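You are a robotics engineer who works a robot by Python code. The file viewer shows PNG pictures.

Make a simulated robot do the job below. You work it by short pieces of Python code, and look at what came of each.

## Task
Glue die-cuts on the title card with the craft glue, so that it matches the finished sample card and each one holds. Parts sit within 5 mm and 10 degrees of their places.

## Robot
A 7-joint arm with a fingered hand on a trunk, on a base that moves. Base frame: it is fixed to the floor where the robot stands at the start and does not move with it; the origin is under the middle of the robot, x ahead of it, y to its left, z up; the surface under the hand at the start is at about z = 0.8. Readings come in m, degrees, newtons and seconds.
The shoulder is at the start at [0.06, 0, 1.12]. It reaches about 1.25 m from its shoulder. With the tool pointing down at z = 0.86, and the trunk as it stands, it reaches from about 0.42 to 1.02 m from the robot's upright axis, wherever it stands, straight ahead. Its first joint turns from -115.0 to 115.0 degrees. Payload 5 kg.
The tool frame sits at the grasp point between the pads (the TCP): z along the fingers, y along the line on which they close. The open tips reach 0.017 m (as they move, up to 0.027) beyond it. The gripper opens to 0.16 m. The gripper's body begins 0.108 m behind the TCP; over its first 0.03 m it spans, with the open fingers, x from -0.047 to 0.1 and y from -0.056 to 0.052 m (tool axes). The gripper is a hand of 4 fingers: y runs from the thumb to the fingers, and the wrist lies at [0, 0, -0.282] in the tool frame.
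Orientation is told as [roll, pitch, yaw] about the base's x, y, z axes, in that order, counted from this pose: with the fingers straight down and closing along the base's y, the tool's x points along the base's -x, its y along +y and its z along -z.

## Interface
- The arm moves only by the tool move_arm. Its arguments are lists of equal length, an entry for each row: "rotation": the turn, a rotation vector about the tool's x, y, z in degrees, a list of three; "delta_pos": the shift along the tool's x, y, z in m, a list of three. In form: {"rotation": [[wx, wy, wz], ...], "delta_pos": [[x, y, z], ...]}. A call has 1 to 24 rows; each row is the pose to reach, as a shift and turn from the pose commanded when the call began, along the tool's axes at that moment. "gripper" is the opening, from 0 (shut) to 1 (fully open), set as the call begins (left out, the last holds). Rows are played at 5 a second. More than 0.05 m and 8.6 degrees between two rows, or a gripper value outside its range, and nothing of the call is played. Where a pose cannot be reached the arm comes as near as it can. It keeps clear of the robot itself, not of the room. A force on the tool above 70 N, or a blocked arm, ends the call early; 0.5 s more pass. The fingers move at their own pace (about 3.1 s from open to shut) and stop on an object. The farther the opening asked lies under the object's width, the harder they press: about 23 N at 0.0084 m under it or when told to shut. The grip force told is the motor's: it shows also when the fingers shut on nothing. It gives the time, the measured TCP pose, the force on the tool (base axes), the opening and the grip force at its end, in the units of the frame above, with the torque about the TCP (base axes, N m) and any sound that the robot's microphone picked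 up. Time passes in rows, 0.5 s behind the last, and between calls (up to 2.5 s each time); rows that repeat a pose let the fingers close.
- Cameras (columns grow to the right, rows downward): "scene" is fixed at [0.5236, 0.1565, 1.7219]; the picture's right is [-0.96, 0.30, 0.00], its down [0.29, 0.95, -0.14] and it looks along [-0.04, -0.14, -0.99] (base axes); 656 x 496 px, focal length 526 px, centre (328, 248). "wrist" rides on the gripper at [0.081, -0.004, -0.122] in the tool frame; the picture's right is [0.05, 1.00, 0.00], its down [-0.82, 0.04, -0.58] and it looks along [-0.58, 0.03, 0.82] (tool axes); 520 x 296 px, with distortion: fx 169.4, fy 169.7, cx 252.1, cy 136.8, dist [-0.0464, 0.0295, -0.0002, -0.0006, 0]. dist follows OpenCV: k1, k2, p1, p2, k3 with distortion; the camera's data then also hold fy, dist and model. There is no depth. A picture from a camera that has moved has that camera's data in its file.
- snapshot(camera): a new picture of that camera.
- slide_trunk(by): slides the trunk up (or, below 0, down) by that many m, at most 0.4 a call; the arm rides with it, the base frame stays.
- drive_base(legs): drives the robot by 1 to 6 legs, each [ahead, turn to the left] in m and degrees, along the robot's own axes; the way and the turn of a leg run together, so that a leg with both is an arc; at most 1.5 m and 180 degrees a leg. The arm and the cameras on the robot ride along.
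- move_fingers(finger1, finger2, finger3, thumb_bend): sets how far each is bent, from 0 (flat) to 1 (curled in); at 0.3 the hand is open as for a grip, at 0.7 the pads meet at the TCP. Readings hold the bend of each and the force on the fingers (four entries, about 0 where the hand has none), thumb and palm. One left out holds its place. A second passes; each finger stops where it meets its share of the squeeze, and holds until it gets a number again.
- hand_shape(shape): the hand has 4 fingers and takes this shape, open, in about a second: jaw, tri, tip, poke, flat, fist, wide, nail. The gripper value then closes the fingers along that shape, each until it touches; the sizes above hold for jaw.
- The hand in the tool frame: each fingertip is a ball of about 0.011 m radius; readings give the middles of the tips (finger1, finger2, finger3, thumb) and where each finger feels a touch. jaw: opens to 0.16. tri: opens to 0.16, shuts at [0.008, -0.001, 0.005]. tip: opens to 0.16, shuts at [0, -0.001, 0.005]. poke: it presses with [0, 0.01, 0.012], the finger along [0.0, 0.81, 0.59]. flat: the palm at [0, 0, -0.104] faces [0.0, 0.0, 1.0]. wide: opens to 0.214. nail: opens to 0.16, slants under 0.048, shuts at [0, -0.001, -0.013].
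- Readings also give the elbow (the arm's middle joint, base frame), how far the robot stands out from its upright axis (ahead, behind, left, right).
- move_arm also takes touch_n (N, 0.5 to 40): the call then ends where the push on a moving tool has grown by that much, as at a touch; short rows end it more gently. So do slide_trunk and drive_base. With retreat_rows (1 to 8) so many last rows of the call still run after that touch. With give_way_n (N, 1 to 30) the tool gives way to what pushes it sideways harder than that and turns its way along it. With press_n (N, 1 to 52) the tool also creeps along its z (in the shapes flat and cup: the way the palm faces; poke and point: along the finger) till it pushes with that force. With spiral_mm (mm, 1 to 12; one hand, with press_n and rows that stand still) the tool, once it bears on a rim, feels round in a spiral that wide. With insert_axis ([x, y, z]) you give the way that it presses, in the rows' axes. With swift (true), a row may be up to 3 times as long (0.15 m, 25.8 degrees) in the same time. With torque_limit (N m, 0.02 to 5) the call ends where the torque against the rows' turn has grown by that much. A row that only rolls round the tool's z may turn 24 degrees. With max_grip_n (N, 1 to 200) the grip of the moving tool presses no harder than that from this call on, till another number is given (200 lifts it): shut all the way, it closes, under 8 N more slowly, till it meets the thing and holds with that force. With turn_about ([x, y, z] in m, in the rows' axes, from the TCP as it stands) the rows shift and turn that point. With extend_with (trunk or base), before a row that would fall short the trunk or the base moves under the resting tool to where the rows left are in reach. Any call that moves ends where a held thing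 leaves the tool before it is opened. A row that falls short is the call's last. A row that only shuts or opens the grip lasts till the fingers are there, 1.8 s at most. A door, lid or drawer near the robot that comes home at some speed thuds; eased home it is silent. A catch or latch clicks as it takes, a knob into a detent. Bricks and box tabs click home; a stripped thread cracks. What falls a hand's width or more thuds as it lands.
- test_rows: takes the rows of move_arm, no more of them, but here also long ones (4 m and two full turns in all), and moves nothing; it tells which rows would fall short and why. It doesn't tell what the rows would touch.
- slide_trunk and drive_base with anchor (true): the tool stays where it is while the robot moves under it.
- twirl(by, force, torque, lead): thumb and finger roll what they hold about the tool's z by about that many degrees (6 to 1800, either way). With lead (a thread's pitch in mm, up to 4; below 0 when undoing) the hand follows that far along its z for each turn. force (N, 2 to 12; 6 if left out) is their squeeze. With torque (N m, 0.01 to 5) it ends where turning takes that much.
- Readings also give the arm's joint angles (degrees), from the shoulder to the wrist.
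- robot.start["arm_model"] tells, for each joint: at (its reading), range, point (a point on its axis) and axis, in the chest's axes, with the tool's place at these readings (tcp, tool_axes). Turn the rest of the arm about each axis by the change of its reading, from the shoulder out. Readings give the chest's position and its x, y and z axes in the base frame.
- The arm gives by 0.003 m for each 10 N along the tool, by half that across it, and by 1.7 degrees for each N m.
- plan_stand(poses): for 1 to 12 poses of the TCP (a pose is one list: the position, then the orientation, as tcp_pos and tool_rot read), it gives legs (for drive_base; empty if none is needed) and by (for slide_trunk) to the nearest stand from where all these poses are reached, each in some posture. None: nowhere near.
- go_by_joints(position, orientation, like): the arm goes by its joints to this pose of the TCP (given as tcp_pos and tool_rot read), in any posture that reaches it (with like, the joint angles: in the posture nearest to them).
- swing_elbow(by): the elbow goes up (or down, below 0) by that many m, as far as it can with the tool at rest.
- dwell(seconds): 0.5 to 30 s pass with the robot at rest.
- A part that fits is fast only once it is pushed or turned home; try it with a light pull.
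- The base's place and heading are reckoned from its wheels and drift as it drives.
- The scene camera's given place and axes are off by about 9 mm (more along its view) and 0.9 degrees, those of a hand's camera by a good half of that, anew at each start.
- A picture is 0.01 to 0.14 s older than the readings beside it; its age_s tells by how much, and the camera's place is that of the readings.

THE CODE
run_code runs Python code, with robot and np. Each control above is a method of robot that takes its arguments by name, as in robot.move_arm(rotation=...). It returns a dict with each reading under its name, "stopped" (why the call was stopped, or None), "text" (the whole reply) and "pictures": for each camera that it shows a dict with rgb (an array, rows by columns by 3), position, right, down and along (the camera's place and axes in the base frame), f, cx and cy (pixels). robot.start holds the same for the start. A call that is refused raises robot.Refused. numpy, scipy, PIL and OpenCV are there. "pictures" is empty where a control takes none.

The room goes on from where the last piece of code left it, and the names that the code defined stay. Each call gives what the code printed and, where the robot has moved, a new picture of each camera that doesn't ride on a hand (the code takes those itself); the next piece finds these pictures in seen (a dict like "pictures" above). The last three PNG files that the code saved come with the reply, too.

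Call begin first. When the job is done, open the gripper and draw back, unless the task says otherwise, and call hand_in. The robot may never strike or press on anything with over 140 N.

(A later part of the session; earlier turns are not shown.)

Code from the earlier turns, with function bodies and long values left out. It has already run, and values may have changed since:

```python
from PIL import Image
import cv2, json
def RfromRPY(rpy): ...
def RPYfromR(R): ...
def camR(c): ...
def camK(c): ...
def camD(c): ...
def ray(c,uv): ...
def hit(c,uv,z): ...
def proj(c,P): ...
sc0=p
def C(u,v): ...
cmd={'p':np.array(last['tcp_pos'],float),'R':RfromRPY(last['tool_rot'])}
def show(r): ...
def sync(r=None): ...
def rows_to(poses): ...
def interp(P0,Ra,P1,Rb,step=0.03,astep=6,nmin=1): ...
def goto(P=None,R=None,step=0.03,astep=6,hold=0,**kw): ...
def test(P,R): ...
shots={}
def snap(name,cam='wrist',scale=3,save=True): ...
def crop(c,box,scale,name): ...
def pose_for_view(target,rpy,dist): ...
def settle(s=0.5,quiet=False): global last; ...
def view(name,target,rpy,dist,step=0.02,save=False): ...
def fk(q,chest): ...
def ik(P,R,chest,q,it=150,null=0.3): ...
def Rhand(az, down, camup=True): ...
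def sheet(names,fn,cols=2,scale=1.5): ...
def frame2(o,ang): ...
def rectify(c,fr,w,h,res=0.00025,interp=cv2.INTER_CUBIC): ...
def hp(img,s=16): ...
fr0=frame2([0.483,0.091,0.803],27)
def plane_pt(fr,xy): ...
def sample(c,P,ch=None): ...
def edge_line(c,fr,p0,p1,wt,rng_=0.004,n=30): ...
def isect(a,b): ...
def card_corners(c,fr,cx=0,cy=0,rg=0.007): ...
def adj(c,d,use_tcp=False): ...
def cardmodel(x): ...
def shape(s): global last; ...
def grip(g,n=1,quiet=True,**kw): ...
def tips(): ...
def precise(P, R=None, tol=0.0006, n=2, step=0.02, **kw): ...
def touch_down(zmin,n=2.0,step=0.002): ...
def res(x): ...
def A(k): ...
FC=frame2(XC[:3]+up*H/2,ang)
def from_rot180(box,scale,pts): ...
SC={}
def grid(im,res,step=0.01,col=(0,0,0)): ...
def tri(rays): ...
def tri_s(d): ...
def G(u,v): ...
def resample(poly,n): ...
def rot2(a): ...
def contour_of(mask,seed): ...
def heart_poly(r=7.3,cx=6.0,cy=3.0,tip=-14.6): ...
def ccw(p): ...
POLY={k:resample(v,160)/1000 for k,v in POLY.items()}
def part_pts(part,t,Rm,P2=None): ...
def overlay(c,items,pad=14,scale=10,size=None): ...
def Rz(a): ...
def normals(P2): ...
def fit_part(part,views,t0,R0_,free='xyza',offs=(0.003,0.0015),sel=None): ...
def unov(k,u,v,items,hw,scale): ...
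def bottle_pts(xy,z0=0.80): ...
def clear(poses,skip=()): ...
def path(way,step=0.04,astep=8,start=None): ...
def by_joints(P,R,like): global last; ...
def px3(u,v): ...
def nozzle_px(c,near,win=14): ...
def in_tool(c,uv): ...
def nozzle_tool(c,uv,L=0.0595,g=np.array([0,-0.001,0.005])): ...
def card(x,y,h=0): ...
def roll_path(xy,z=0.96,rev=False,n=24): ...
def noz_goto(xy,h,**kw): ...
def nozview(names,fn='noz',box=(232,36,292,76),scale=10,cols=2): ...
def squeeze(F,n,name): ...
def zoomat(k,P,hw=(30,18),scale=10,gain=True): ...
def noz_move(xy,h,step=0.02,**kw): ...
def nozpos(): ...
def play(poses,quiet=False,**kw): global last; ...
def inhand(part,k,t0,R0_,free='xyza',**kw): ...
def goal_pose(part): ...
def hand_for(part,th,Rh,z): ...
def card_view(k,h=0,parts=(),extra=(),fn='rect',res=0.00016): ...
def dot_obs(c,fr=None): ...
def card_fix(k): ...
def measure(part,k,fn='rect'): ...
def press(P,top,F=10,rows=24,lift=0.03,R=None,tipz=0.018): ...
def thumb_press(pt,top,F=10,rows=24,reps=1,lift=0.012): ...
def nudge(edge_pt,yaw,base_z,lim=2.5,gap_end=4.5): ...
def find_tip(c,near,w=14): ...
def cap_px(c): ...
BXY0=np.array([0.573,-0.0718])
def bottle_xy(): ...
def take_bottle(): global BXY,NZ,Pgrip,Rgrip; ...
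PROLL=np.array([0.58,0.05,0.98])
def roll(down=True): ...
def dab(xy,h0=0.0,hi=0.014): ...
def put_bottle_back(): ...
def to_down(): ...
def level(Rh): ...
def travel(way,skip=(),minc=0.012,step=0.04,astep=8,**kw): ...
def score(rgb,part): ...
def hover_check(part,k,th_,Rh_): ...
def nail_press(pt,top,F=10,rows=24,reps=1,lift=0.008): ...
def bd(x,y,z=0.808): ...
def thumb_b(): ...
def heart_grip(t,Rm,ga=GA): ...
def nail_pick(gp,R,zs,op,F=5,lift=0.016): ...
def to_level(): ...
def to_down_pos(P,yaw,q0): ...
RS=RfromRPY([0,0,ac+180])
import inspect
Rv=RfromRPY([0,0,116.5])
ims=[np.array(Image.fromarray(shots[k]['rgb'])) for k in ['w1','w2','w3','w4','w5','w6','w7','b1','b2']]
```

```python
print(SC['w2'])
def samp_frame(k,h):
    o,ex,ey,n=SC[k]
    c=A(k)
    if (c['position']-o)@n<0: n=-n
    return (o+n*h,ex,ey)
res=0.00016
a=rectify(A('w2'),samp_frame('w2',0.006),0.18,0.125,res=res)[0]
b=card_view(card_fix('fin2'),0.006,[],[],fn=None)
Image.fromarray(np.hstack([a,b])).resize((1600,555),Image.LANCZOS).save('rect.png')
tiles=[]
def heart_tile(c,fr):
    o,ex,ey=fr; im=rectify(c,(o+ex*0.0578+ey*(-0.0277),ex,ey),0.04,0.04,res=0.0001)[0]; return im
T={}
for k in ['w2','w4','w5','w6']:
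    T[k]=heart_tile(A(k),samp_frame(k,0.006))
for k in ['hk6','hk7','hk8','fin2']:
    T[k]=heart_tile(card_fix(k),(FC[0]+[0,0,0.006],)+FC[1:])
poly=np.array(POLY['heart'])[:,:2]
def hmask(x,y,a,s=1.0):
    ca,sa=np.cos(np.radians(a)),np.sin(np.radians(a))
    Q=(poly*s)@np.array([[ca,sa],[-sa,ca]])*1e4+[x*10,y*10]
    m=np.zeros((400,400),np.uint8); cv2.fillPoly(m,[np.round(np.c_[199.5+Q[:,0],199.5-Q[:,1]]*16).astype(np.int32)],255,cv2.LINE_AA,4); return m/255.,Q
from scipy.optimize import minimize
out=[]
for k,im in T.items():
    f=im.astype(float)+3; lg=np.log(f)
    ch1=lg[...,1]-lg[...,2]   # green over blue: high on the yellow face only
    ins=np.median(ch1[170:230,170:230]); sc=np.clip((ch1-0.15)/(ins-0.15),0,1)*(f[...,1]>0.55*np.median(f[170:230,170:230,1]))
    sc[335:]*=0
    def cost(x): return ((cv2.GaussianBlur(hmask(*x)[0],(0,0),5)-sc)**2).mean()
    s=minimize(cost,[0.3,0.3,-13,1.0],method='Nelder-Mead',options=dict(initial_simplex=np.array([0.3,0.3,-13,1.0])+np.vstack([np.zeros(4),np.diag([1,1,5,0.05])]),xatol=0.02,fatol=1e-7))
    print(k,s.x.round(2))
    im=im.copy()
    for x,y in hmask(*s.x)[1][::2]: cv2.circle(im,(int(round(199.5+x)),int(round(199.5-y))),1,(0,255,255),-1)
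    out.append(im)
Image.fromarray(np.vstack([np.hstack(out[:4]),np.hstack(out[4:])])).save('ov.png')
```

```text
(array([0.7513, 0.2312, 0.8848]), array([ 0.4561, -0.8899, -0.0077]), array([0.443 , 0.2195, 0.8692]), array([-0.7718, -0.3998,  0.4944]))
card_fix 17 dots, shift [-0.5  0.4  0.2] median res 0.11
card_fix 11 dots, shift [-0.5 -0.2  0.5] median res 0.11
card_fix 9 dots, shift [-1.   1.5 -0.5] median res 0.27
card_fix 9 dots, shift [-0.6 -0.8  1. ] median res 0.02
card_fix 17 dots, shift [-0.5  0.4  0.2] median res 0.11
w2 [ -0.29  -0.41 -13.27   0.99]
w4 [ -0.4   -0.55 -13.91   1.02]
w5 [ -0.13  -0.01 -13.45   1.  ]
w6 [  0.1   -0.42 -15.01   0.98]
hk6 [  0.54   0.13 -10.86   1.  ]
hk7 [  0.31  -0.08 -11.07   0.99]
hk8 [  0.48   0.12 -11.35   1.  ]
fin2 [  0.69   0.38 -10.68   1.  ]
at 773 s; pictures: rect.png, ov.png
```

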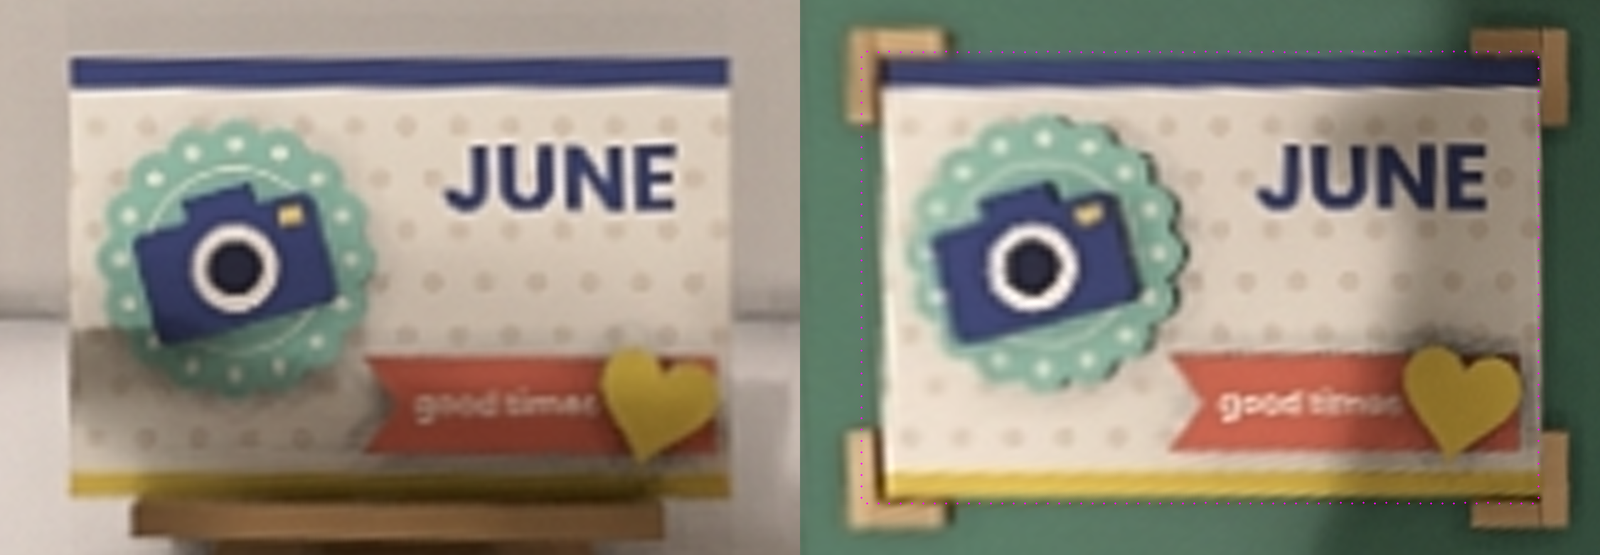

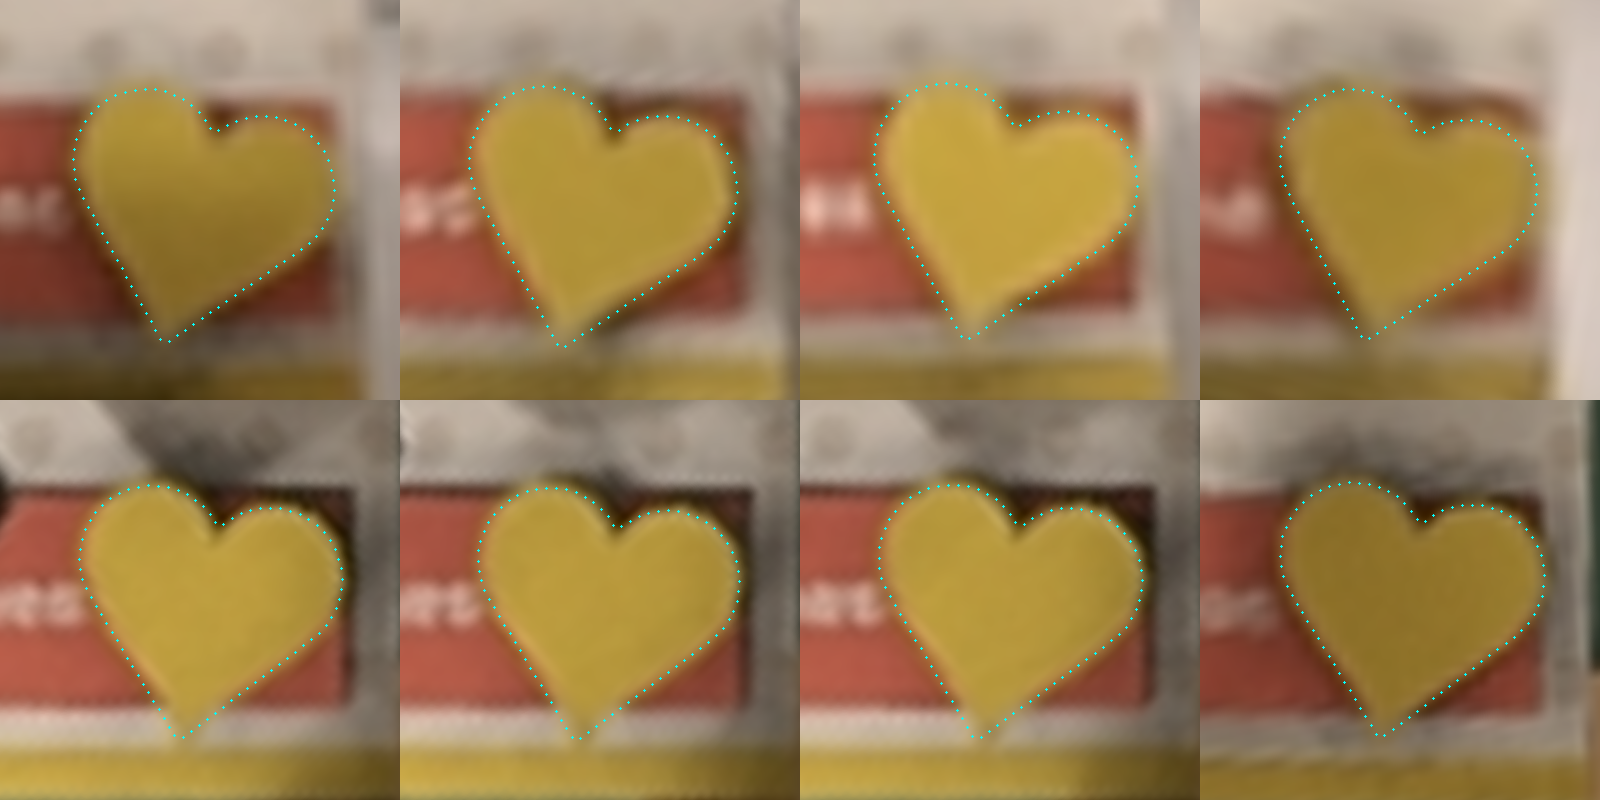

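```python
sync()
way=[([cmd['p'][0],cmd['p'][1],1.02],Rv),([0.36,0.02,1.05],Rv)]
ps=path(way,0.04,8); print(robot.test_rows(**rows_to(ps))['text'].split('\n')[0], clear(ps))
travel(way,step=0.04,gripper=1.0)
for i in range(2): last=robot.dwell(seconds=30)
s=snap('s_end','scene',save=False)
print('bottle',bottle_xy(),BXY0,last['opening'],last['tcp_pos'],last.get('sound'))
a=sc0['rgb'][110:496,40:620]; b=s['rgb'][110:496,40:620]
Image.fromarray(np.hstack([a,b])).resize((1740,579),Image.BICUBIC).save('rect.png')
Image.fromarray(np.hstack([x['rgb'][170:430,150:420] for x in (sc0,s)])).resize((1620,780),Image.BICUBIC).save('ov.png')
```

```text
every row is in reach {'bottle': np.float64(0.116), 'sample': np.float64(0.182), 'gift': np.float64(0.194), 'round': np.float64(0.204)}
t 774.9 pos [0.3581, 0.0212, 1.0449] rot [-0.5, 0.2, 116.3] F [0.7, 0.3, -0.4] T [-0.01, 0.03, 0.05] open 0.1597 ff 0.1 stopped None
bottle [ 0.5722 -0.0695] [ 0.573  -0.0718] 0.1597 [0.36, 0.0216, 1.0454] None
at 835 s; pictures: scene, rect.png, ov.png
```

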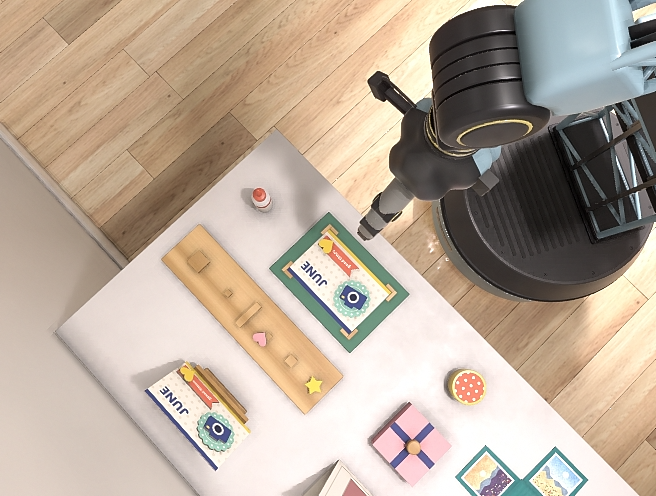

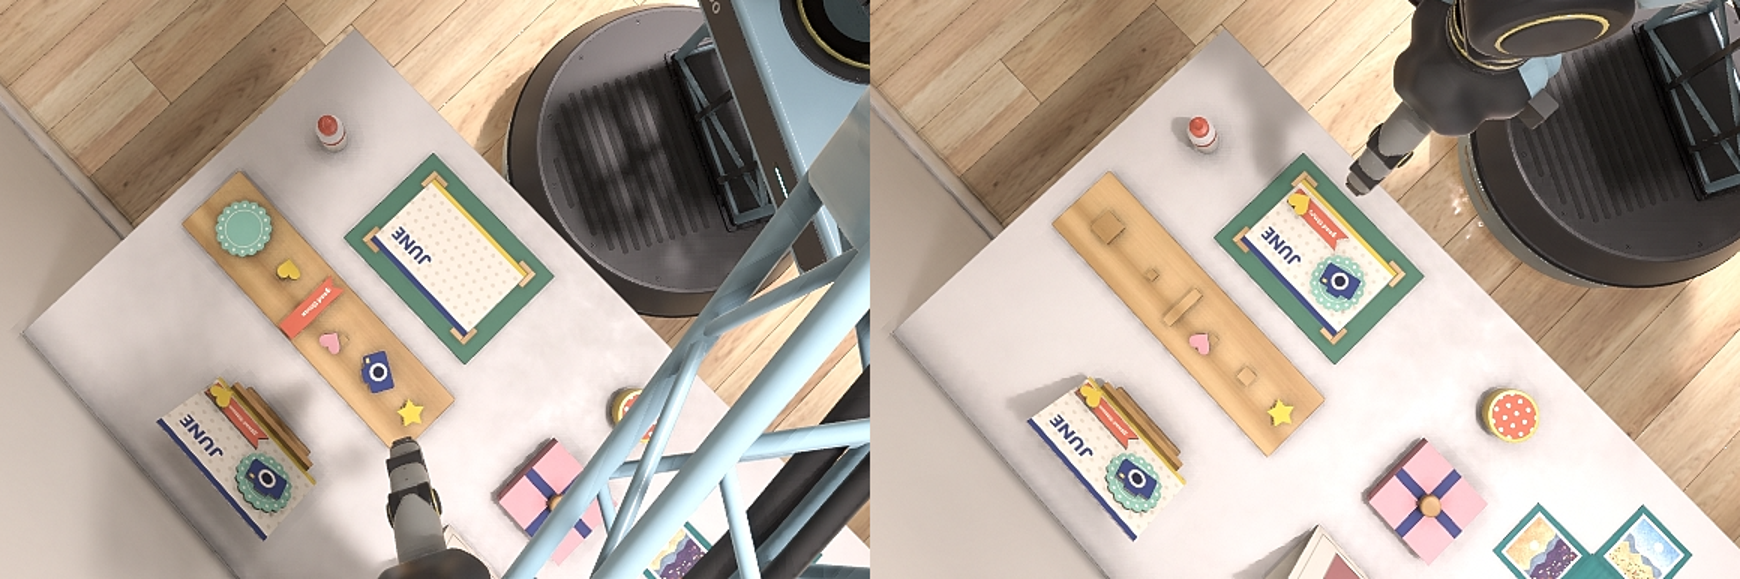

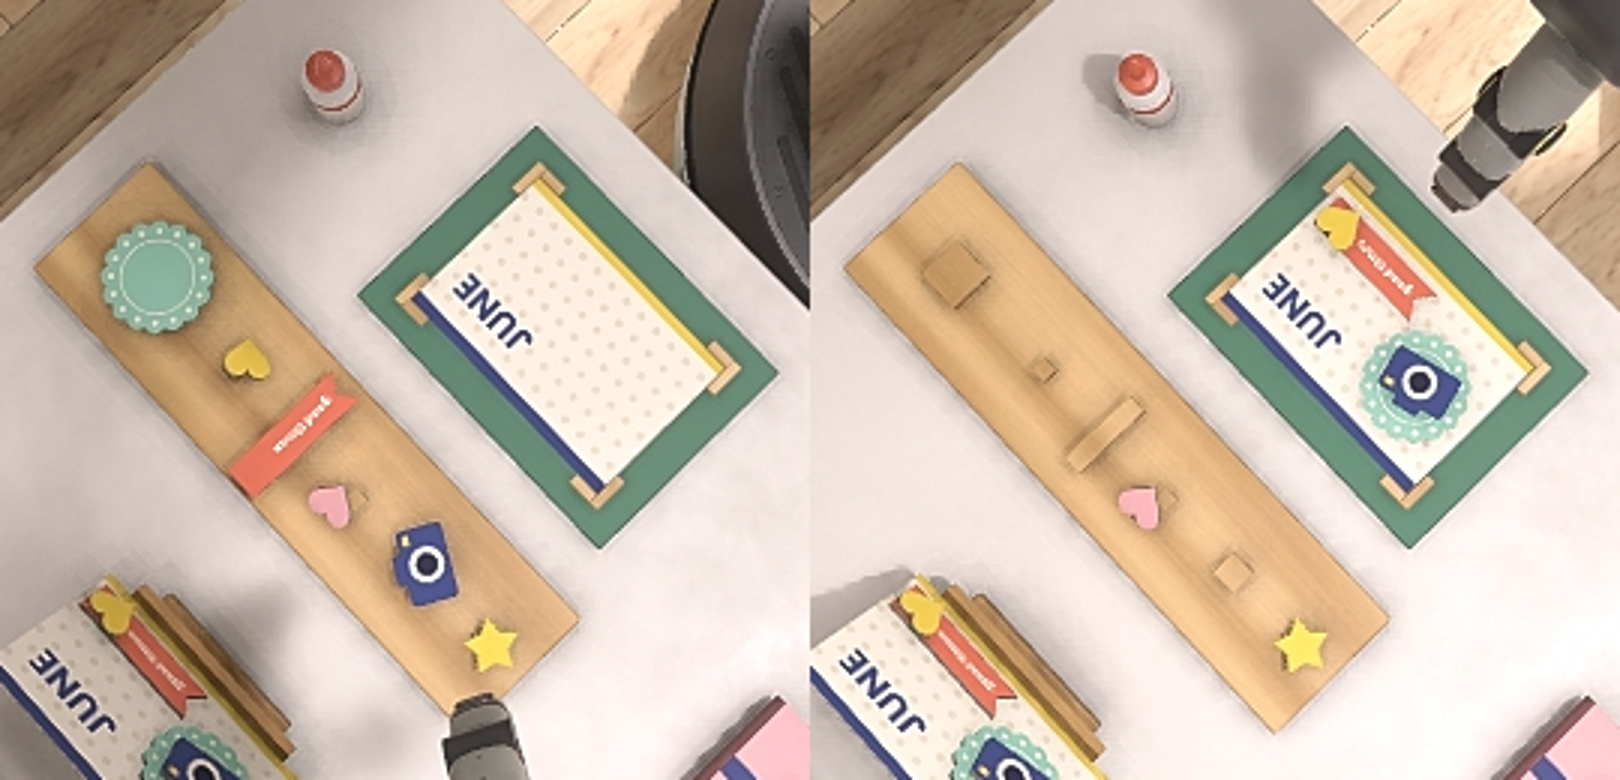

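```python
print('specks on floor at',hit(sc0,np.array([433.,243.]),0.0),'bottle was rolled at',PROLL)
w=snap('fin3')
ims=[Image.fromarray(x['rgb'][205:285,395:475]).resize((560,560),Image.BICUBIC) for x in (shots['s1'],shots['s_'],s)]
Image.fromarray(np.hstack([np.array(i) for i in ims])).save('ov.png')
print(proj(A('fin3'),hit(sc0,np.array([433.,243.]),0.0))*3)
```

```text
specks on floor at [0.1131 0.0072 0.    ] bottle was rolled at [0.58 0.05 0.98]
[[866.8116 167.7027]]
at 835 s; pictures: fin3.png, ov.png
```

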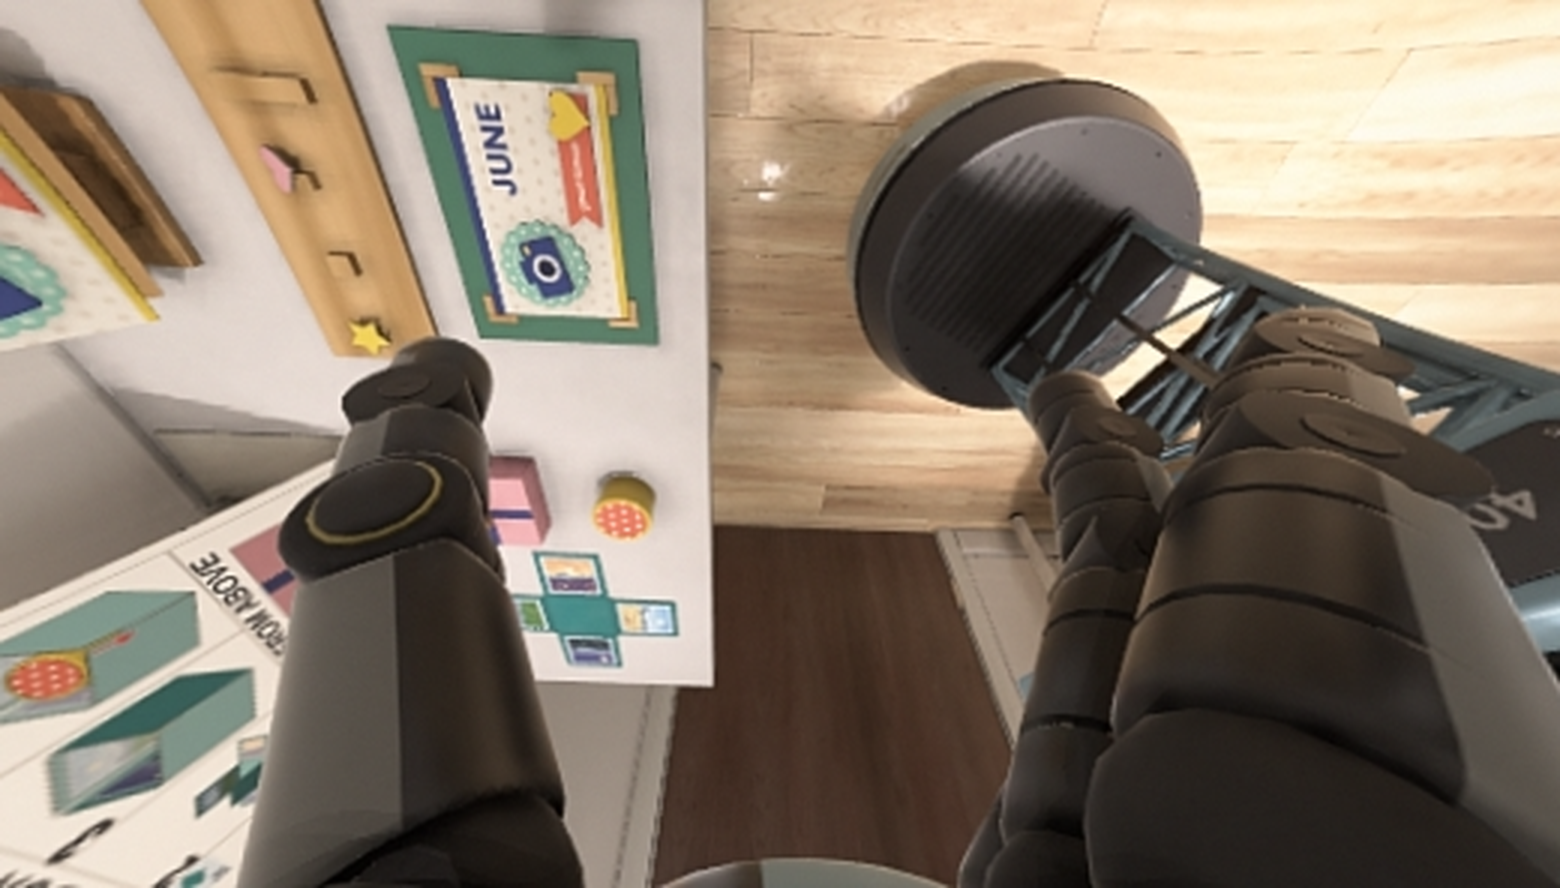

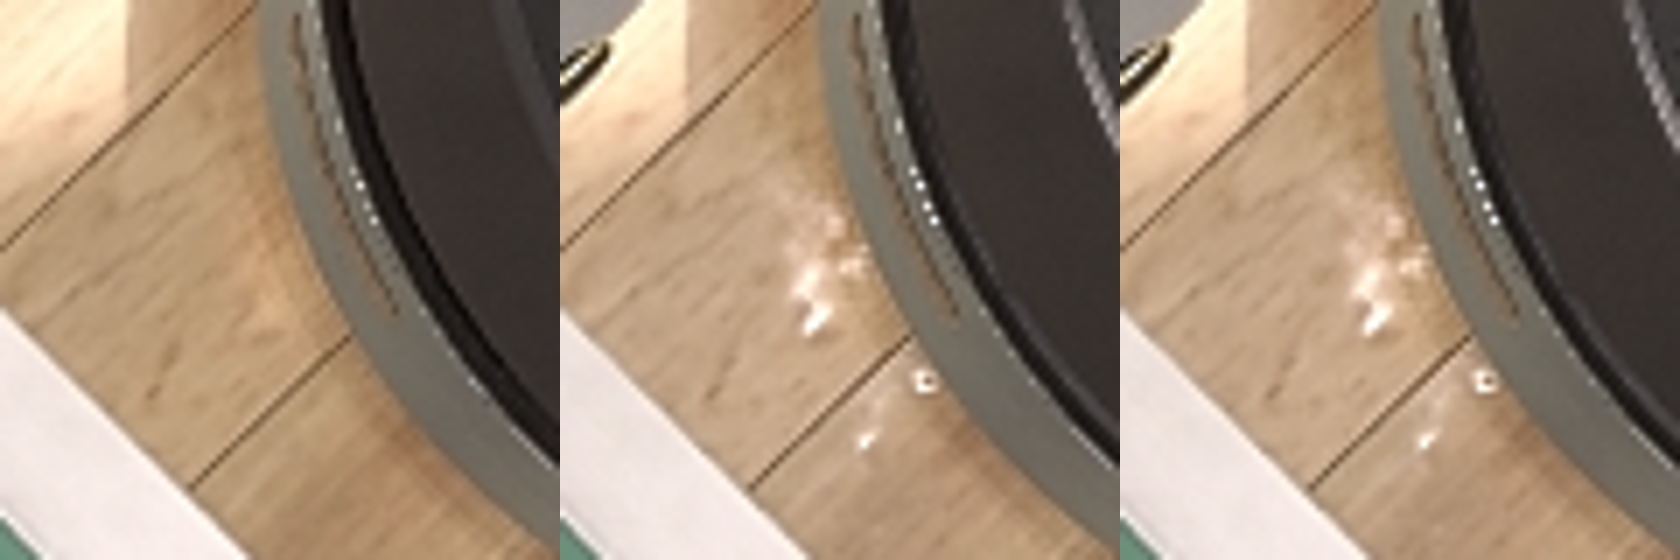

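Request:
hand_in()

```text
Handed in.
```

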